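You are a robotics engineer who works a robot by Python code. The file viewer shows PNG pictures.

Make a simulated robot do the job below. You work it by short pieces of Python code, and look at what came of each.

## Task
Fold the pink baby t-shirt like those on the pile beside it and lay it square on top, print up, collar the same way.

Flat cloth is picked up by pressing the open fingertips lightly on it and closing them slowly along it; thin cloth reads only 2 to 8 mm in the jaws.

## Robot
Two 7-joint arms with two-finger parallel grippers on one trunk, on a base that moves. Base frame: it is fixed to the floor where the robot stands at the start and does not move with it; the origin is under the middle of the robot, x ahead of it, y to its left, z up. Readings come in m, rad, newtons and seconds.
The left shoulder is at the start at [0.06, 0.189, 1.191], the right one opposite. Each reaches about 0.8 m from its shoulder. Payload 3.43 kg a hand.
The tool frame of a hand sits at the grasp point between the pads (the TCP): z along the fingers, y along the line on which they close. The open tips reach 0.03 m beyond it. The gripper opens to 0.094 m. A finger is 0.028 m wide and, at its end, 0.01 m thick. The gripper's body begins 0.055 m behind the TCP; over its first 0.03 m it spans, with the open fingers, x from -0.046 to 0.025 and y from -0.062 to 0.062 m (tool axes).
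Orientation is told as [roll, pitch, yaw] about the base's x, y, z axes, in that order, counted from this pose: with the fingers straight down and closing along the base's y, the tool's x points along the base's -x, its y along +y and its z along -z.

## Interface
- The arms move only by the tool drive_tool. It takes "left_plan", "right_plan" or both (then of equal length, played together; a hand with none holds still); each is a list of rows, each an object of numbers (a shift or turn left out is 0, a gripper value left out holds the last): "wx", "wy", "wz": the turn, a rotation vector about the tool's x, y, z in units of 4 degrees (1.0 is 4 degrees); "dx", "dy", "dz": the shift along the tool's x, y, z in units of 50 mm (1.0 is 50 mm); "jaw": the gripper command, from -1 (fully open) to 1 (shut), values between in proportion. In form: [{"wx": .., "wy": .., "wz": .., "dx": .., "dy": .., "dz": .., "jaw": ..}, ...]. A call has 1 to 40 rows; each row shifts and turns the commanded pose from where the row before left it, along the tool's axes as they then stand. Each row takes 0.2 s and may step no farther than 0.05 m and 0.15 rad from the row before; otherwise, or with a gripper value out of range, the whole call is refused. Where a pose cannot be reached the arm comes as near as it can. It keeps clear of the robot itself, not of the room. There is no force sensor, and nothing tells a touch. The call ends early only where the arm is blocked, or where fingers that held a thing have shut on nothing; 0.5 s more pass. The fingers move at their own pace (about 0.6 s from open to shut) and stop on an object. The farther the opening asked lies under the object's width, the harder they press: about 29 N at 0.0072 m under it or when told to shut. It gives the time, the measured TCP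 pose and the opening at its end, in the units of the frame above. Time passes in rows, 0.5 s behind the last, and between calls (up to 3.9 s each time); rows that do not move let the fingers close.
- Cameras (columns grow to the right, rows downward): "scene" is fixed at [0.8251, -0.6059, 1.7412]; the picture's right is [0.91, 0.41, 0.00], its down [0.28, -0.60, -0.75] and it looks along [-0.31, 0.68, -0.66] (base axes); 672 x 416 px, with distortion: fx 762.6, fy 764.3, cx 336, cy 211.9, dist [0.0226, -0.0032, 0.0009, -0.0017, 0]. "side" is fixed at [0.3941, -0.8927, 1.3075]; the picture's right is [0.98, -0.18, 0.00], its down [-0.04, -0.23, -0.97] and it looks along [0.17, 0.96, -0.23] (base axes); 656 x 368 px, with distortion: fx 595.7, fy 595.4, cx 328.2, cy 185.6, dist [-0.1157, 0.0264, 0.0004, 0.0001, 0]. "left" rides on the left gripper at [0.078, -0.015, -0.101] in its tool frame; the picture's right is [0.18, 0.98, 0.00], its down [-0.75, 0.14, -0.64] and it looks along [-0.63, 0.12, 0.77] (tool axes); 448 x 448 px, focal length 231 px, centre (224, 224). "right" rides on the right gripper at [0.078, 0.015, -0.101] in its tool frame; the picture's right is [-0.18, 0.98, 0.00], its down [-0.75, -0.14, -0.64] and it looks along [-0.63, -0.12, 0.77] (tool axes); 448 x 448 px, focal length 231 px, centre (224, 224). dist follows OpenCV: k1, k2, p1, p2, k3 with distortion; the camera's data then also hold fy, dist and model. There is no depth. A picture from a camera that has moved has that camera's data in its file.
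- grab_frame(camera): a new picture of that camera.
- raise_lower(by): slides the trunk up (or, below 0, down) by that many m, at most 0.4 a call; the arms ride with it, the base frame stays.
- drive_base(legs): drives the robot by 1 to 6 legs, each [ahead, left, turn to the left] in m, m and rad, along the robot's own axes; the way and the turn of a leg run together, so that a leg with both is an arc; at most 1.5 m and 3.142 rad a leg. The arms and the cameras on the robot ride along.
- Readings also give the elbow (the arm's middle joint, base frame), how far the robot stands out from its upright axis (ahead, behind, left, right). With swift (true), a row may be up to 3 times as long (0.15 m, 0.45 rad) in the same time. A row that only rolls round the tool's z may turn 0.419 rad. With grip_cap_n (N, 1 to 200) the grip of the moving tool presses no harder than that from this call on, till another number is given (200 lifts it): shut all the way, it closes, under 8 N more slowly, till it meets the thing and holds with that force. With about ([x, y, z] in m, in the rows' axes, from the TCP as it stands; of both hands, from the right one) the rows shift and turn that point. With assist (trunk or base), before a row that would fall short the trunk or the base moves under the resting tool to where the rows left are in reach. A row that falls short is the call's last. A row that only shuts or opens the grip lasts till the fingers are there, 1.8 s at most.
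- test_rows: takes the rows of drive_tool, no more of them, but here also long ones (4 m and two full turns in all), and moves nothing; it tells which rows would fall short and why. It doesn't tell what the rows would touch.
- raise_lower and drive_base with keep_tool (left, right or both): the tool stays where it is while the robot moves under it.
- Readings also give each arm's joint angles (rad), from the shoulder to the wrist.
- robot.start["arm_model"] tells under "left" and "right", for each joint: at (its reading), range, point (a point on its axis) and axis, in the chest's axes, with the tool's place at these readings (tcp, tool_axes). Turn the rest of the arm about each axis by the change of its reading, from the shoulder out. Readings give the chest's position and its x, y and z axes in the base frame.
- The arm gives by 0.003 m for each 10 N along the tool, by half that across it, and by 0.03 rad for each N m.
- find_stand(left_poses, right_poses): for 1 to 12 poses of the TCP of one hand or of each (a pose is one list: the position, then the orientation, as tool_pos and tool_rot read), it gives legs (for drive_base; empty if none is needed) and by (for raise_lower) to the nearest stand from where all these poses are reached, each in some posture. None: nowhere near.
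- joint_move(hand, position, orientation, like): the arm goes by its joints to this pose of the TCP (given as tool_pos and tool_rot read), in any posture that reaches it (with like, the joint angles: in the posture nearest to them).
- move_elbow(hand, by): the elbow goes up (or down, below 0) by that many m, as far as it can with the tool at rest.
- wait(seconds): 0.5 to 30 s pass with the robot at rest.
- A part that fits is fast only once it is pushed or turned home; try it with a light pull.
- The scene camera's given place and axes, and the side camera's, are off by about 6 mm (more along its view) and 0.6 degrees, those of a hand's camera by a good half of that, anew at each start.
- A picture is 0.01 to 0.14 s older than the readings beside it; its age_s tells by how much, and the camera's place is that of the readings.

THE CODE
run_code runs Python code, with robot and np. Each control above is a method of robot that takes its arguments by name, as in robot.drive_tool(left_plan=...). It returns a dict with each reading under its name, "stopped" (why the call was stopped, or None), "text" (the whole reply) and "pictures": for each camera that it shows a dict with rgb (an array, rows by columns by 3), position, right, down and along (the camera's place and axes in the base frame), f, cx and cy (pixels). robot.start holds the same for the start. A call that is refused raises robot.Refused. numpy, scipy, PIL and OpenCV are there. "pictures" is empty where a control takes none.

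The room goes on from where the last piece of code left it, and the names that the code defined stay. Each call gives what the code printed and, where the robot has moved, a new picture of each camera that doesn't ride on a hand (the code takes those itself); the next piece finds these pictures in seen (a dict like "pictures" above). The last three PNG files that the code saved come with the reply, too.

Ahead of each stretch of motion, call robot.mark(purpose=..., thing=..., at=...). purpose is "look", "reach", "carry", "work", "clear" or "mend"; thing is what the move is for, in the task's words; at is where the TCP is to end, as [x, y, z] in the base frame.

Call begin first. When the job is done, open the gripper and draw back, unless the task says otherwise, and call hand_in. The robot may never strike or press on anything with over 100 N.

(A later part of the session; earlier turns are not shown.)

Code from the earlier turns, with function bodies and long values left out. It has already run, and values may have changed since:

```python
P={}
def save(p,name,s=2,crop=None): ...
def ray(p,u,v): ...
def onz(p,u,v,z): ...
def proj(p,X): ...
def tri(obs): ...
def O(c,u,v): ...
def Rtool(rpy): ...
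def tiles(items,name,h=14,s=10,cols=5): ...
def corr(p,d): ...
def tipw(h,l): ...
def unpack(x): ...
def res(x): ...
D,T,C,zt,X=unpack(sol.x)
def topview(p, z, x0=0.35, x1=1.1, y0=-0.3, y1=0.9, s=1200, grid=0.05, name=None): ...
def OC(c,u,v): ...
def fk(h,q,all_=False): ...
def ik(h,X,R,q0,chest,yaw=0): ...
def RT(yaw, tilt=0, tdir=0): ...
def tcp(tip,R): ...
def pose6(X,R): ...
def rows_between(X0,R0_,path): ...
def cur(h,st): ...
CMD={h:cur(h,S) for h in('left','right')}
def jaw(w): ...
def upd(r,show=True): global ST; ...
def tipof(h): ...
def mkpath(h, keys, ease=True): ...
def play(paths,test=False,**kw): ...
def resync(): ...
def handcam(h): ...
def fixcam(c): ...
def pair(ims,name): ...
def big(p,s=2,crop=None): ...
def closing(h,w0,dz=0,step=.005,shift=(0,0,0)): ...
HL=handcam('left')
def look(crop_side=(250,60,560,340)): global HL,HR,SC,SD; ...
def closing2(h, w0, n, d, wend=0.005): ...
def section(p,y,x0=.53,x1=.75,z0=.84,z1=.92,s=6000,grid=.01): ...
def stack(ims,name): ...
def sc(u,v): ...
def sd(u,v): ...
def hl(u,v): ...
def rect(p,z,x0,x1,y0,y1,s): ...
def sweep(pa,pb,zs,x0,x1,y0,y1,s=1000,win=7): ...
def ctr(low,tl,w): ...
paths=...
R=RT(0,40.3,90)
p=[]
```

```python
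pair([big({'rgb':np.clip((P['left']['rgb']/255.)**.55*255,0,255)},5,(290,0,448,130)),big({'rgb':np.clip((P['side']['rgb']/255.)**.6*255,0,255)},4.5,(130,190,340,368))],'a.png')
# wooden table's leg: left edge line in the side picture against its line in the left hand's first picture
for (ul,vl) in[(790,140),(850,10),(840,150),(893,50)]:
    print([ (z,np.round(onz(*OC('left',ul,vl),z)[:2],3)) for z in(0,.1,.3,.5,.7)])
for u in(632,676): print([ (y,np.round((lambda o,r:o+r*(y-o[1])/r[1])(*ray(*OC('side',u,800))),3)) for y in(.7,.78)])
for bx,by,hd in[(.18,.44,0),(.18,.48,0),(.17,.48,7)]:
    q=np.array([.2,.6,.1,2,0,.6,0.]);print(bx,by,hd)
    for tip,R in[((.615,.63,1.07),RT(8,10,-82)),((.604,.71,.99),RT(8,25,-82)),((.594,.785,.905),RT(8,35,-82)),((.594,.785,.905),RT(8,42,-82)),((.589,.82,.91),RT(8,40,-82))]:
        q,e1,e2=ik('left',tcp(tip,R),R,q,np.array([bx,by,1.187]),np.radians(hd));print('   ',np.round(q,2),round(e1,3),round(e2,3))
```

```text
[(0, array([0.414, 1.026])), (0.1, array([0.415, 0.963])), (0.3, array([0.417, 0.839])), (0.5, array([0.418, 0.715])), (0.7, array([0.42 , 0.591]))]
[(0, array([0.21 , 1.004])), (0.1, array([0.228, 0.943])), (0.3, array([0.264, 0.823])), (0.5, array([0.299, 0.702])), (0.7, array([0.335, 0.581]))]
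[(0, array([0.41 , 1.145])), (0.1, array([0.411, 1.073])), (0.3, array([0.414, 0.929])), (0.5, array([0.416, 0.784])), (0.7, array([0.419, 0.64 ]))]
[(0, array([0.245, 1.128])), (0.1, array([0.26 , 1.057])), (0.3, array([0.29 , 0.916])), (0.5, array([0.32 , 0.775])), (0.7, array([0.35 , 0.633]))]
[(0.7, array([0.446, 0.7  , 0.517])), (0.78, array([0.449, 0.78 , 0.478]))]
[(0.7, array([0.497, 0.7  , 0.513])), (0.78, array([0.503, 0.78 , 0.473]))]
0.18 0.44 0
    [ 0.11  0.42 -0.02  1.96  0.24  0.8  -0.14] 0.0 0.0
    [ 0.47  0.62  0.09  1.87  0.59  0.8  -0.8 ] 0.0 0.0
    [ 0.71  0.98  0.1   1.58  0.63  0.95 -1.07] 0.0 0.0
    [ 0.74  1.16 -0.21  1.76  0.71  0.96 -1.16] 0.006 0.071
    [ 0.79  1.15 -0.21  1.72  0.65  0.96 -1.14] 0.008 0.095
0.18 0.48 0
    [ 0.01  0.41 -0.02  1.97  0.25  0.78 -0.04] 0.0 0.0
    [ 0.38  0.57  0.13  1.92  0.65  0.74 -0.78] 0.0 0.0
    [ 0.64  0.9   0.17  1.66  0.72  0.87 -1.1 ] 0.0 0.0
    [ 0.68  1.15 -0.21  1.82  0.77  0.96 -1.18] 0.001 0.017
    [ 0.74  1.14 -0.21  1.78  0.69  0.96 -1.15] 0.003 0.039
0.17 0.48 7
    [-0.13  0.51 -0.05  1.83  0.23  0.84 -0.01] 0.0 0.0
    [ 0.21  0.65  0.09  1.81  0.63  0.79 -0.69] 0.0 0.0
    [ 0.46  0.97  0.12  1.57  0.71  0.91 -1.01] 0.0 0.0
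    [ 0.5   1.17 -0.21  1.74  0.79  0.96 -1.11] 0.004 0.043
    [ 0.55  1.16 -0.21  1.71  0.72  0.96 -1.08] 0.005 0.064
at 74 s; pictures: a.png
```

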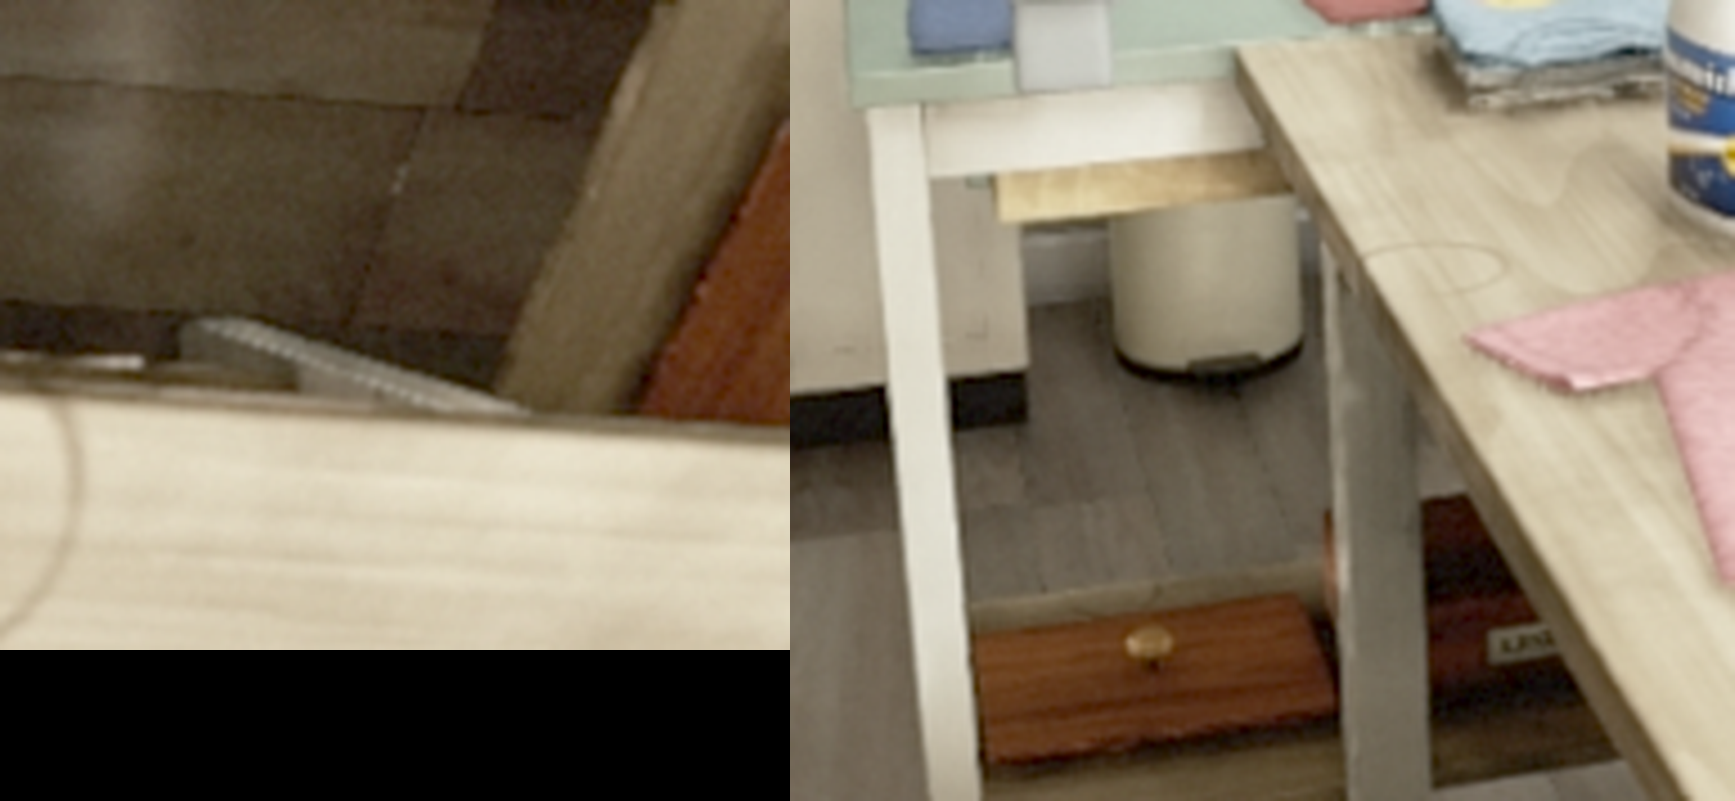

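```python
paths={'left':mkpath('left',[(6,(.631,.135,.955),RT(0,24,90),None),(14,(.61,.195,1.06),RT(2,4,60),None),(22,(.525,.21,1.09),RT(6,0,0),None)])}
if play(paths,test=True):
    robot.mark(purpose='carry',thing='folded pink baby t-shirt, to the pile',at=[.594,.80,.93])
    r=play(paths); look((230,90,480,320))
    save(SC,'c.png',4,(290,60,540,330))
```

```text
left_plan 22 max step 0.0205 0.051
every row is in reach
t 79.0 stopped None base [0.209, 0.0024, -0.007] chest [0.2131, -0.0004, 1.1869]
  left tip [0.525  0.2093 1.0903] err [-0.0001 -0.0008  0.0003] rerr [ 0.0022 -0.0018  0.0023] w 0.0067 q [0.082, 0.082, -0.091, 2.423, -0.002, 0.726, 0.026]
  right tip [ 0.5304 -0.29    1.0297] err [ 0.0004  0.     -0.0003] rerr [-0.0011  0.0008  0.0002] w 0.0302 q [0.349, 0.143, 0.094, 2.447, -0.079, 0.319, -1.763]
at 79 s; pictures: scene, side, a.png, b.png, c.png
```

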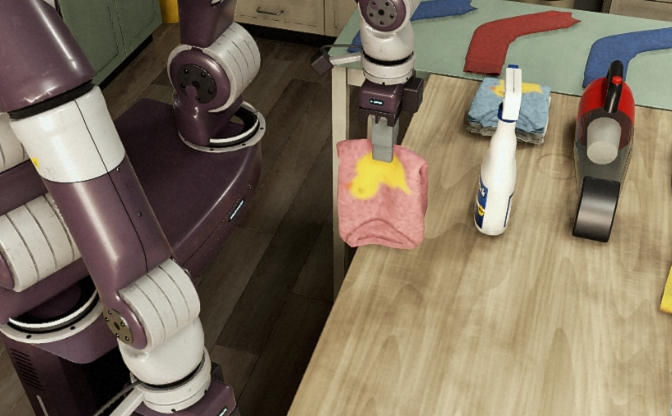

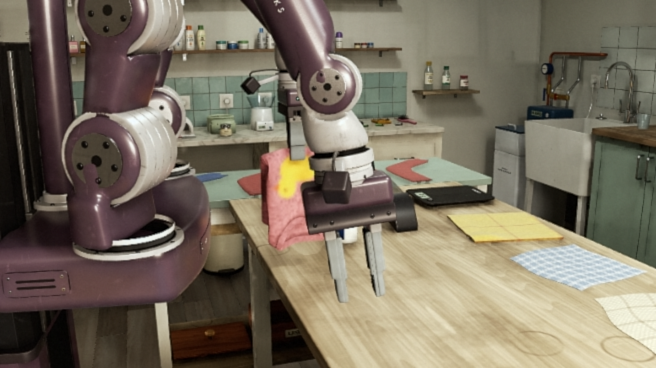

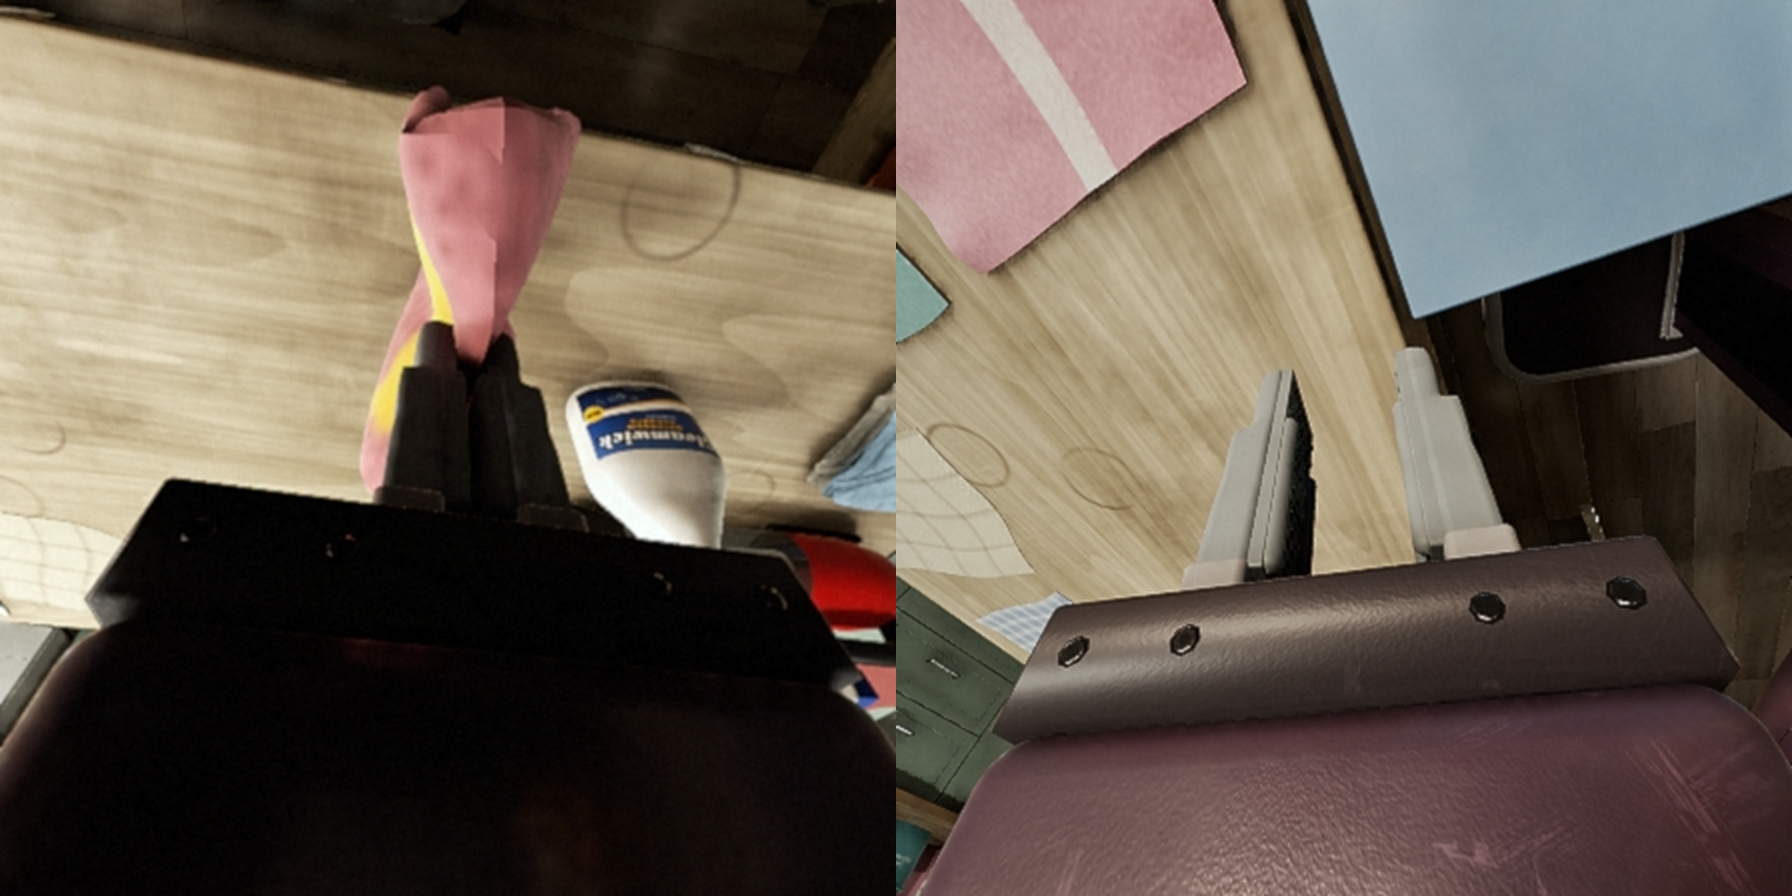

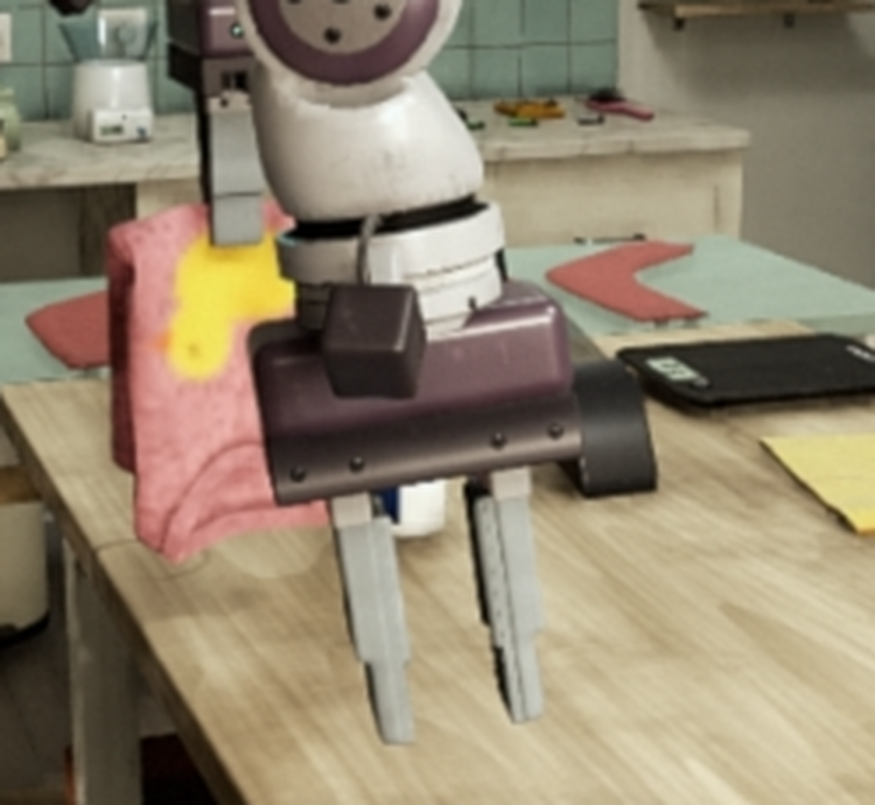

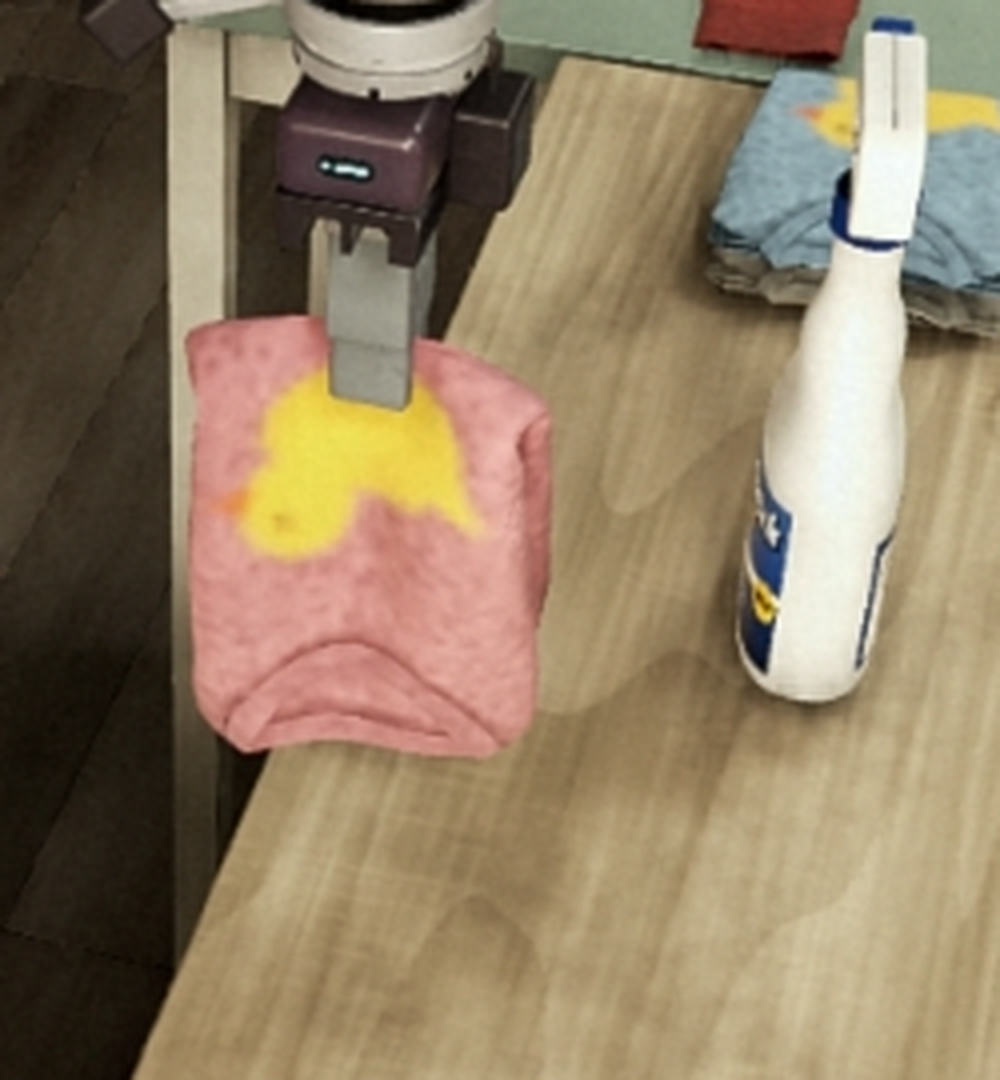

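```python
def sc(u,v): return (SC,290+u/4-.4,60+v/4-.4)
def sd(u,v): return (SD,230+u/3.5-.35,90+v/3.5-.35)
print('near collar tip',tri([sc(247,753),sd(175,566)]))
print('near shoulder',tri([sc(196,705),sd(138,540),hl(437,87)]))
print('beak',tri([sc(222,506),sd(155,343)]))
print('near hem corner',tri([sd(115,462),hl(580,120)]))
print('nose near corner',tri([sc(192,330),sd(113,230),hl(503,97)]))
def onplane(o,n,d): 
    a,r=ray(*o); return a+r*(d-a@n)/(r@n)
n=np.array([-np.sin(.105),np.cos(.105),0]); Xc=tri([sc(247,753),sd(175,566)])[0]
print('far collar tip',onplane(sc(487,757),n,Xc@n),'far shoulder',onplane(sc(530,725),n,Xc@n))
pair([section(SC,.195,.42,.64,.88,1.13,3400),section(SD,.195,.42,.64,.88,1.13,3400)],'a.png')
```

```text
near collar tip (array([0.4859, 0.1833, 0.9131]), [array([0., 0.]), array([-0., -0.])])
near shoulder (array([0.466 , 0.1806, 0.9317]), [array([0.4, 0.8]), array([-0. , -0.6]), array([ 0.5, -1. ])])
beak (array([0.4787, 0.1749, 1.0415]), [array([-0.1, -0.2]), array([0.1, 0.1])])
near hem corner (array([0.459 , 0.2481, 0.9546]), [array([-0.2,  0. ]), array([-0.3,  0.6])])
nose near corner (array([0.4585, 0.1951, 1.0996]), [array([0.2, 0. ]), array([-0.8, -0. ]), array([-1.4,  3.4])])
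far collar tip [0.5798 0.1932 0.9397] far shoulder [0.5948 0.1948 0.9607]
at 79 s; pictures: a.png
```

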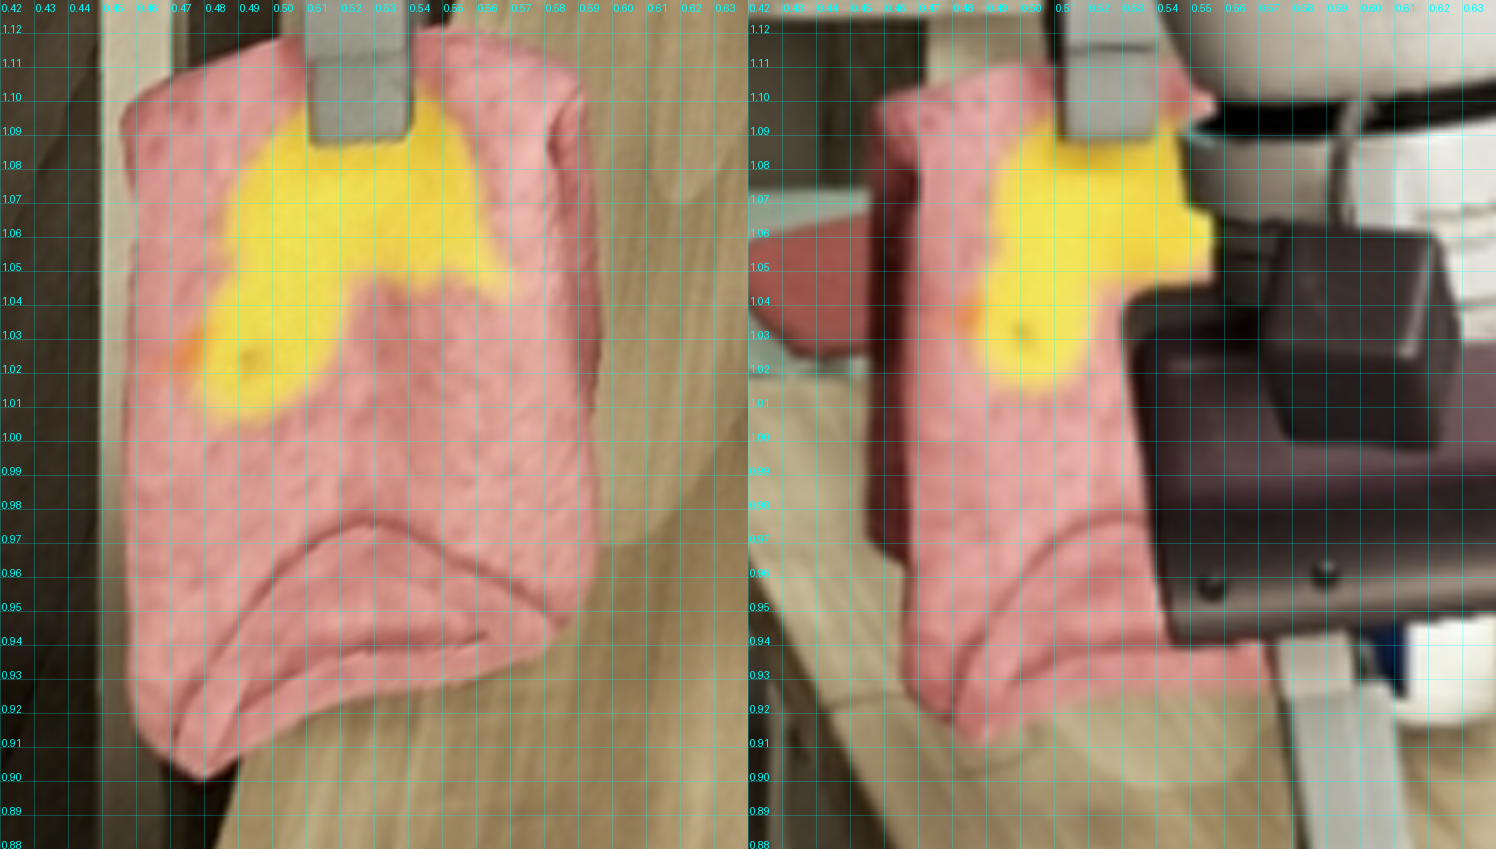

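```python
r=robot.drive_base(legs=[[-.046,.465,0]]);upd(r,False);resync();upd(r);print(r['stopped'],r['stands out'])
look((200,70,420,280)); save(SC,'c.png',4,(330,0,600,200))
```

```text
t 82.8 stopped None base [0.1656, 0.4672, 0.01] chest [0.1659, 0.4675, 1.187]
  left tip [0.4756 0.6799 1.0901] err [0. 0. 0.] rerr [0. 0. 0.] w 0.0067 q [0.082, 0.082, -0.089, 2.423, -0.002, 0.724, 0.026]
  right tip [0.4858 0.1815 1.0294] err [0. 0. 0.] rerr [0. 0. 0.] w 0.0302 q [0.349, 0.143, 0.094, 2.447, -0.079, 0.319, -1.761]
None [0.36, 0.24, 0.26, 0.38]
at 83 s; pictures: scene, side, a.png, b.png, c.png
```

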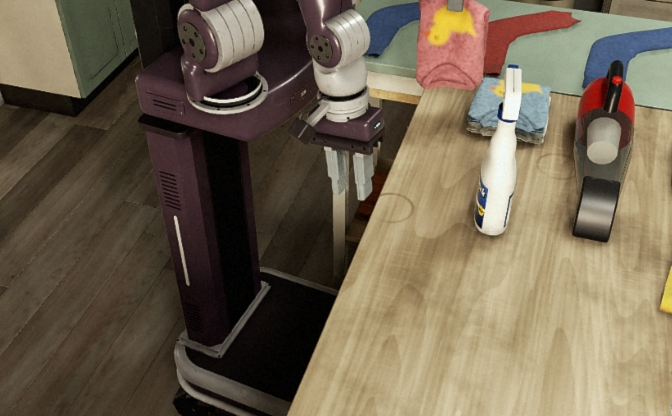

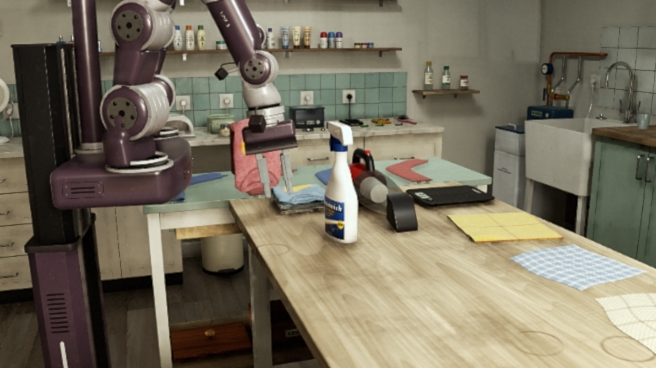

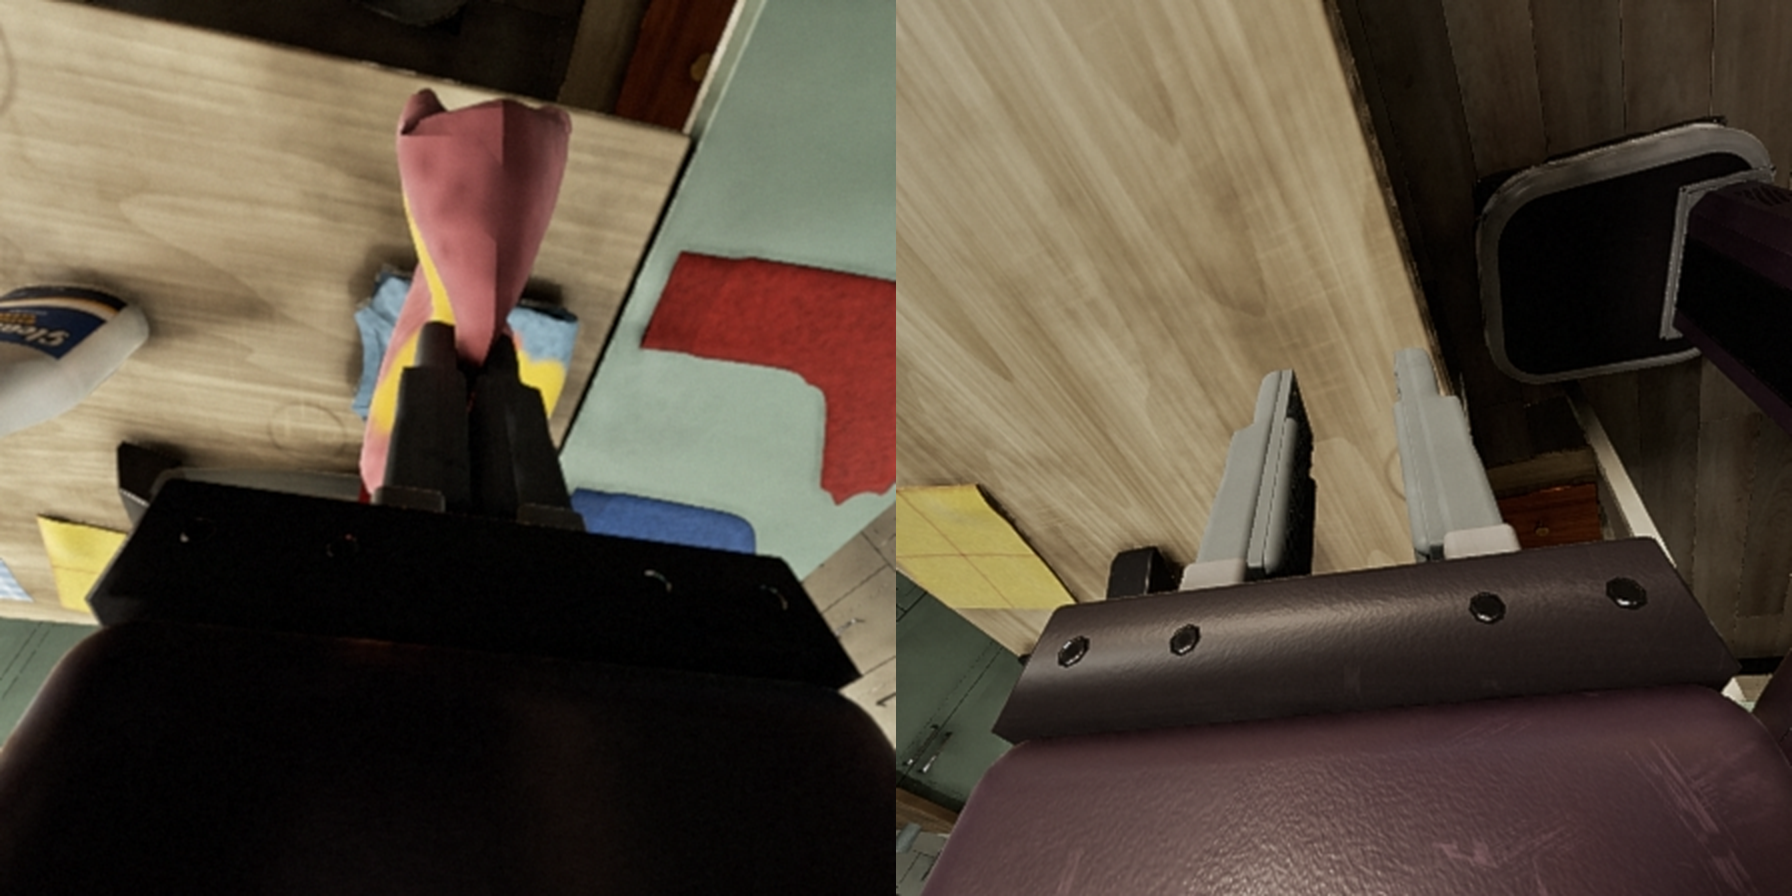

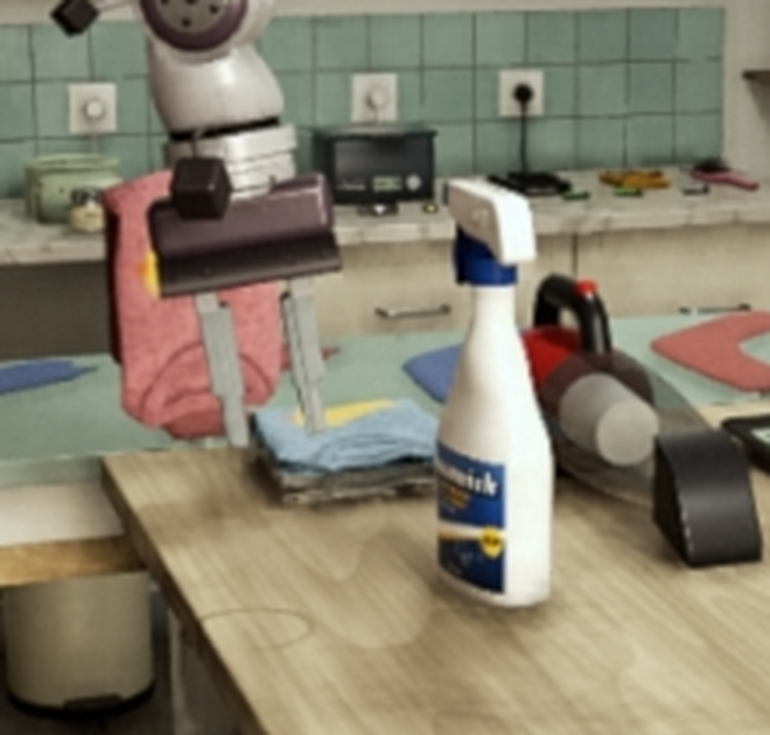

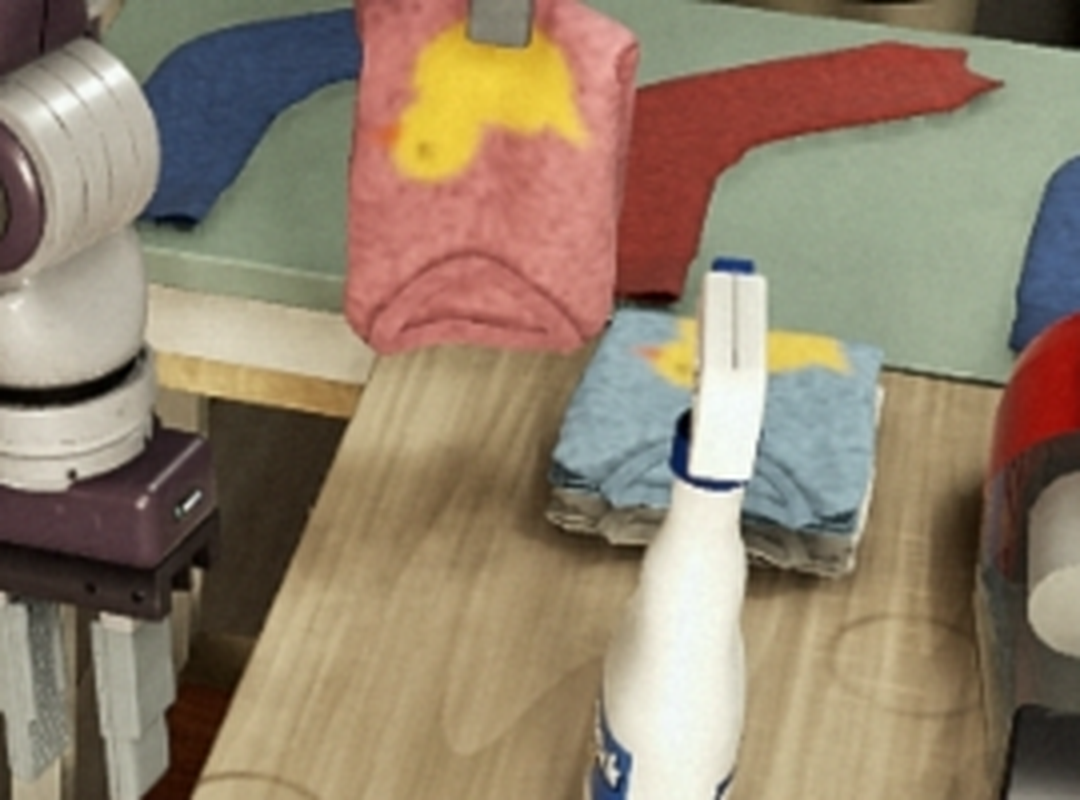

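```python
def sc(u,v): return (SC,330+u/4-.4,v/4-.4)
def sd(u,v): return (SD,200+u/3.5-.35,70+v/3.5-.35)
print('pile near collar tip',tri([sc(612,508),hl(355,312),(C['left'],866/2-.3,365/2-.3)][:2]))
print('pile far collar tip',tri([sc(797,528),hl(353,408)]))
print('pile fold near corner',tri([sc(617,311),hl(578,322),sd(254,412)]))
print('pile near shoulder',tri([sc(553,455),sd(279,458)]))
print('table corner',tri([(C['scene'],430.5,72.8),(C['side'],228.6,198.8),hl(692,137)]))
print('pink near collar tip',tri([sc(382,355),sd(182,440)]),'far',tri([sc(566,353),sd(262,425)]))
print('pink near hem',tri([sd(110,350),hl(571,118)]))
pair([topview(SC,.885,.47,.74,.57,.85,2600,.02),topview(HL,.885,.47,.74,.57,.85,2600,.02)],'a.png')
```

```text
pile near collar tip (array([0.5694, 0.6289, 0.8802]), [array([ 0.1, -0.1]), array([-0.1, -0.2])])
pile far collar tip (array([0.6563, 0.6426, 0.8846]), [array([ 0.1, -0.2]), array([-0.1, -0.2])])
pile fold near corner (array([0.5238, 0.7932, 0.8878]), [array([ 0.6, -0.3]), array([-0.4, -0. ]), array([-0.4,  0.1])])
pile near shoulder (array([0.5316, 0.6523, 0.8859]), [array([0., 0.]), array([-0., -0.])])
table corner (array([0.3971, 0.8192, 0.8536]), [array([-0.2, -0.3]), array([-0.1,  0.1]), array([-0.4,  0.7])])
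pink near collar tip (array([0.4491, 0.6472, 0.914 ]), [array([3.4, 4.9]), array([-3.4, -2.9])]) far (array([0.5206, 0.7153, 0.9003]), [array([1.6, 2.2]), array([-1.6, -1.3])])
pink near hem (array([0.4084, 0.7126, 0.9642]), [array([ 0.2, -0. ]), array([ 0.3, -0.8])])
at 83 s; pictures: a.png
```

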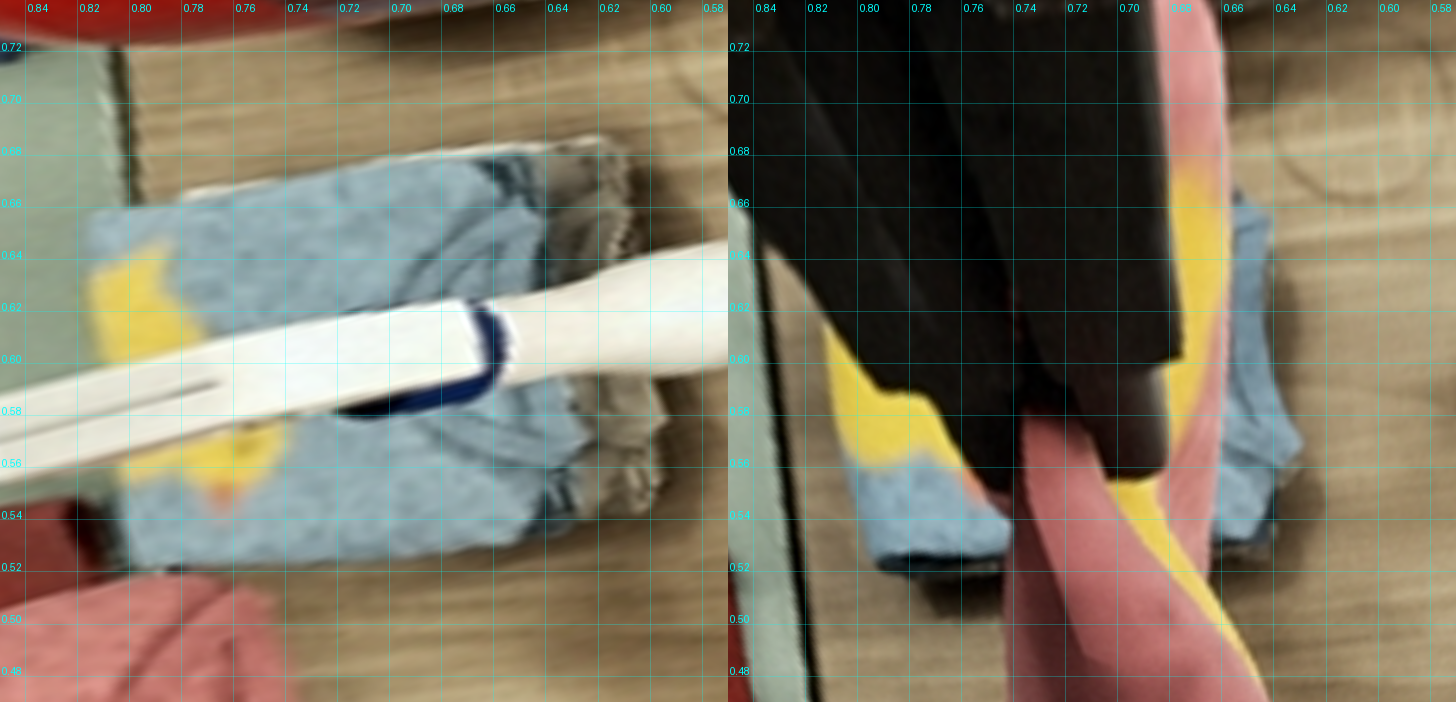

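```python
def ax(y,z): return (.6125-(y-.636)*np.tan(np.radians(7.2)),y,z)
p1=mkpath('left',[(8,(.585,.632,1.088),RT(8,9,-82),None),(12,ax(.63,1.065),RT(8,19,-82),None),(17,ax(.657,1.018),RT(8,27,-82),None)])
keep=dict(CMD);CMD['left']=p1[-1][:2]
p2=mkpath('left',[(7,ax(.725,.965),RT(8,31,-82),None),(15,ax(.795,.909),RT(8,34,-82),None)])
CMD.update(keep)
if play({'left':p1+p2},test=True):
    robot.mark(purpose='carry',thing='folded pink baby t-shirt, onto the pile',at=list(map(float,p2[-1][0])))
    r=play({'left':p1}); look((220,90,400,250)); save(SC,'c.png',6,(430,0,590,170))
```

```text
left_plan 32 max step 0.0197 0.048
every row is in reach
t 89.4 stopped None base [0.1656, 0.4671, 0.01] chest [0.1664, 0.4693, 1.1869]
  left tip [0.6097 0.6588 1.0172] err [-0.0002  0.0018 -0.0008] rerr [0.0002 0.     0.0014] w 0.0065 q [0.271, 0.585, 0.003, 1.958, 0.686, 0.789, -0.675]
  right tip [0.4861 0.1829 1.03  ] err [0.0003 0.0014 0.0006] rerr [0. 0. 0.] w 0.0302 q [0.351, 0.141, 0.094, 2.449, -0.079, 0.319, -1.765]
at 90 s; pictures: scene, side, a.png, b.png, c.png
```

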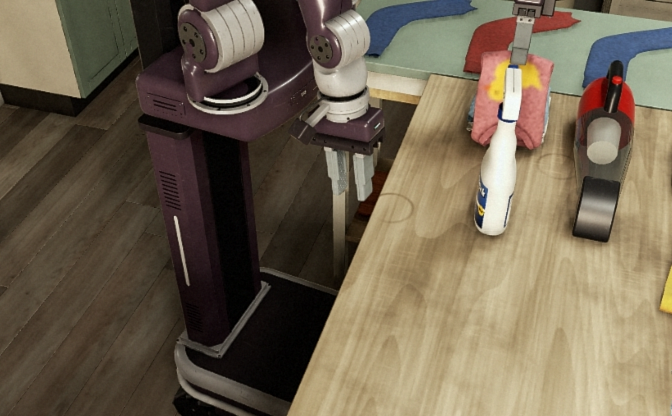

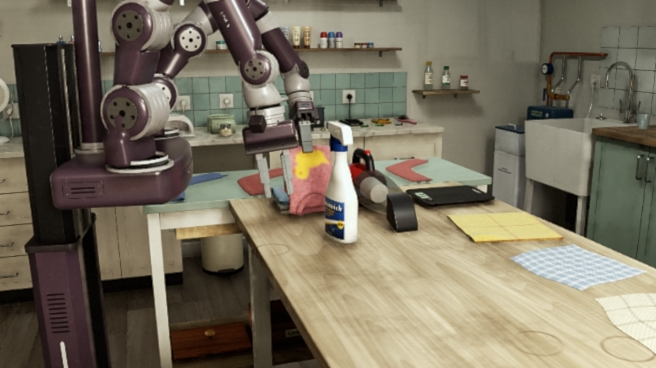

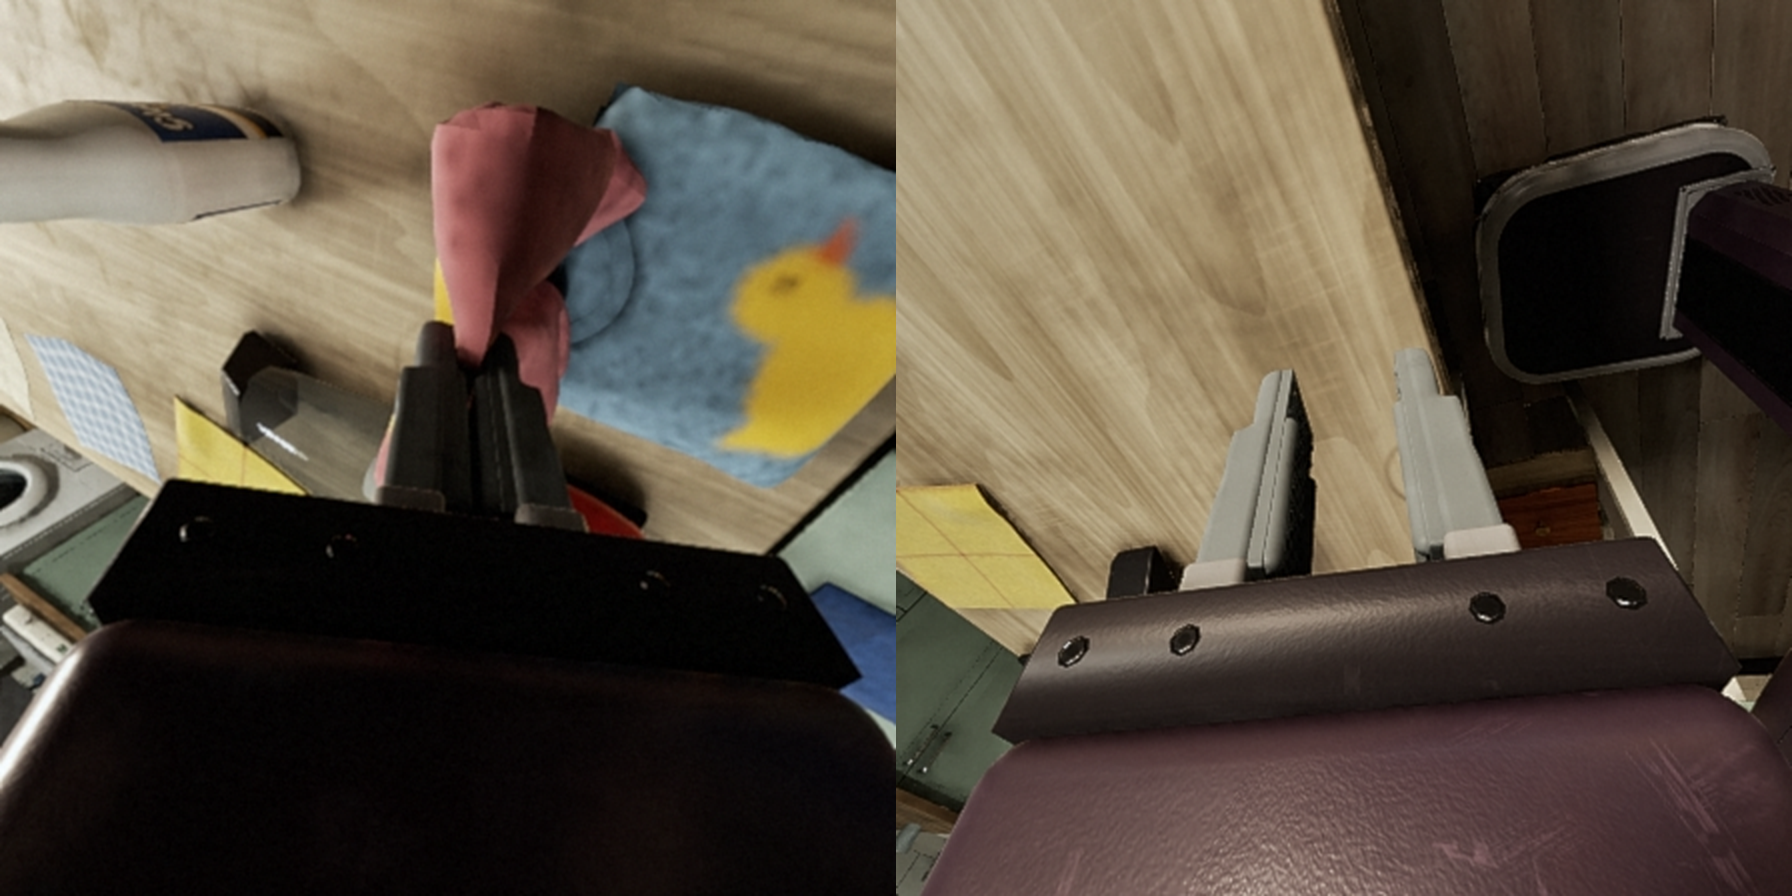

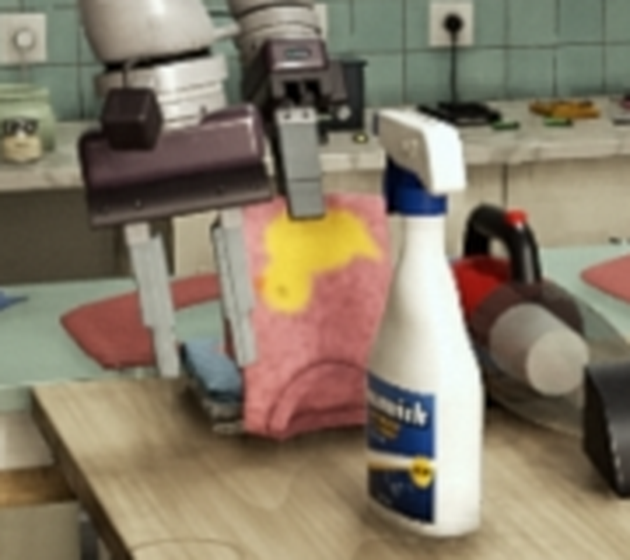

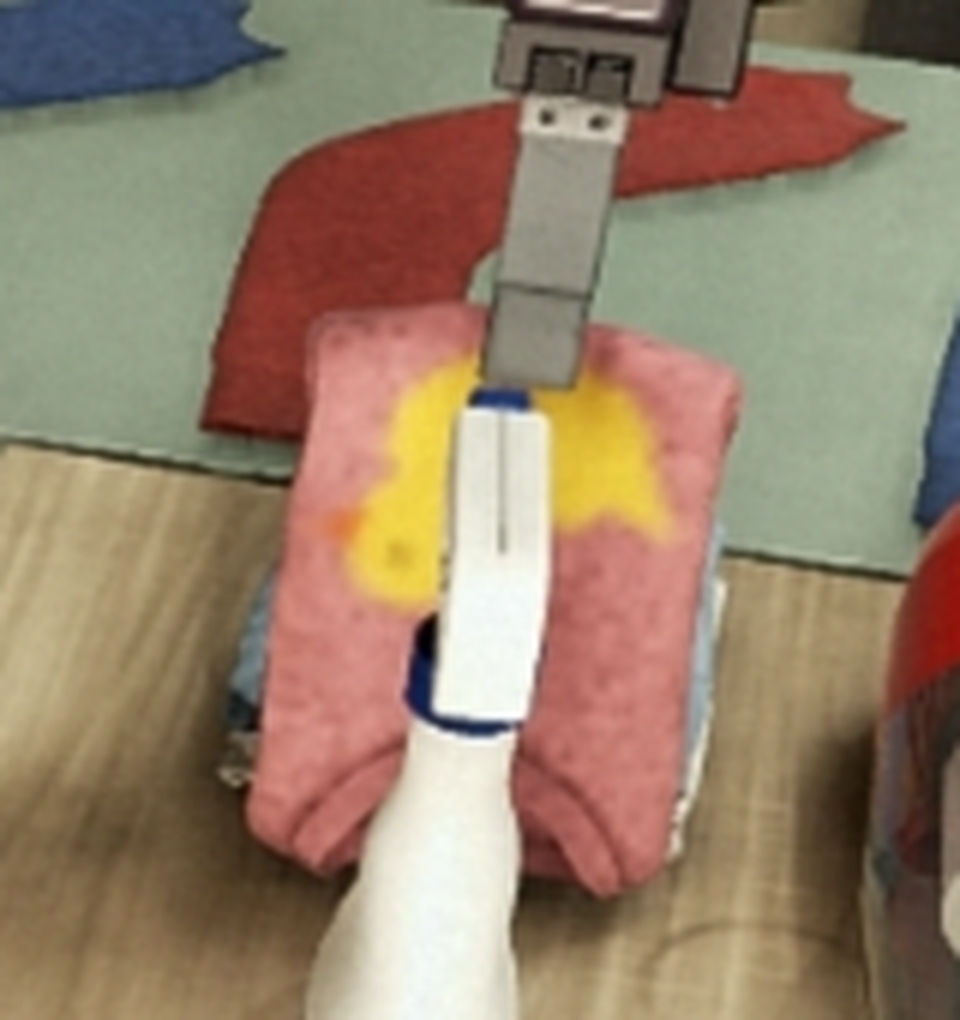

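```python
pair([topview(HL,.887,.47,.74,.57,.85,2600,.02),big(HL,4.5,(200,30,360,230))],'a.png')
save(SD,'b.png',12,(268,170,340,222))
```

```text
at 90 s; pictures: a.png, b.png
```

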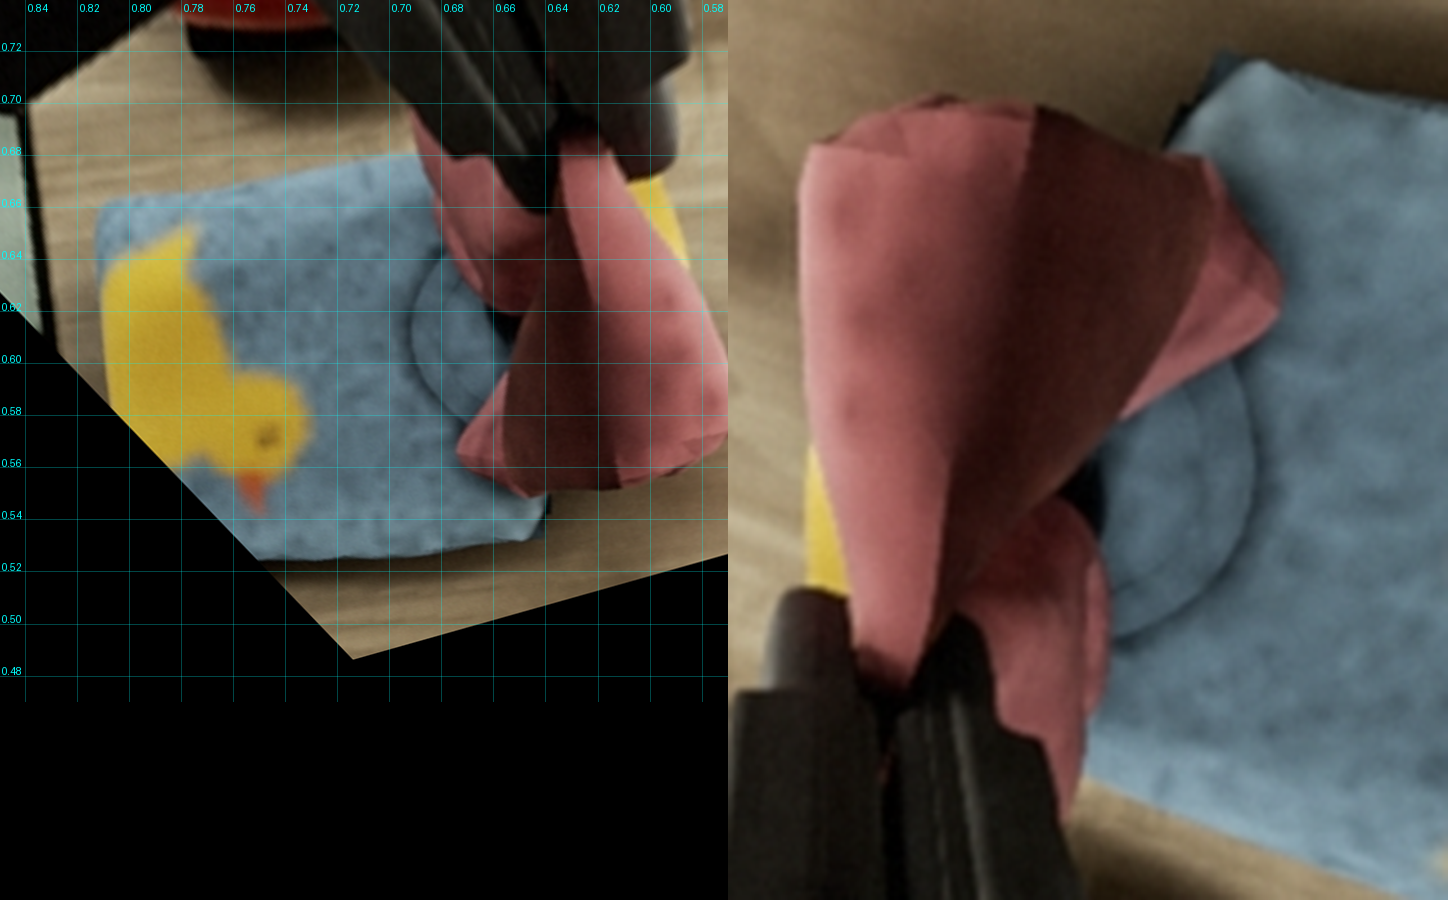

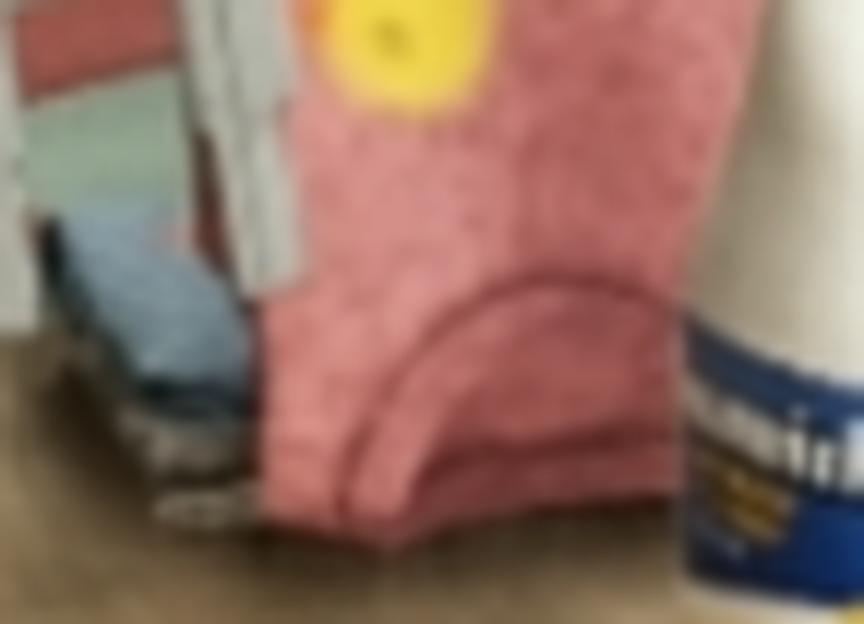

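```python
p1=mkpath('left',[(4,ax(.686,1.012),RT(8,29,-82),None),(9,ax(.728,.978),RT(8,31,-82),None)])
if play({'left':p1},test=True):
    r=play({'left':p1}); look((220,90,400,250)); save(SC,'c.png',6,(430,0,590,170))
```

```text
left_plan 9 max step 0.0143 0.011
every row is in reach
t 91.9 stopped None base [0.1656, 0.4671, 0.01] chest [0.1664, 0.4696, 1.1869]
  left tip [0.6006 0.7301 0.9773] err [-0.0001  0.0021 -0.0007] rerr [-0.0005  0.004  -0.0016] w 0.0065 q [0.48, 0.728, 0.042, 1.843, 0.691, 0.862, -0.895]
  right tip [0.4862 0.1832 1.0301] err [0.0004 0.0017 0.0007] rerr [-0.002   0.0002  0.001 ] w 0.0302 q [0.351, 0.141, 0.094, 2.449, -0.079, 0.319, -1.765]
at 92 s; pictures: scene, side, a.png, b.png, c.png
```

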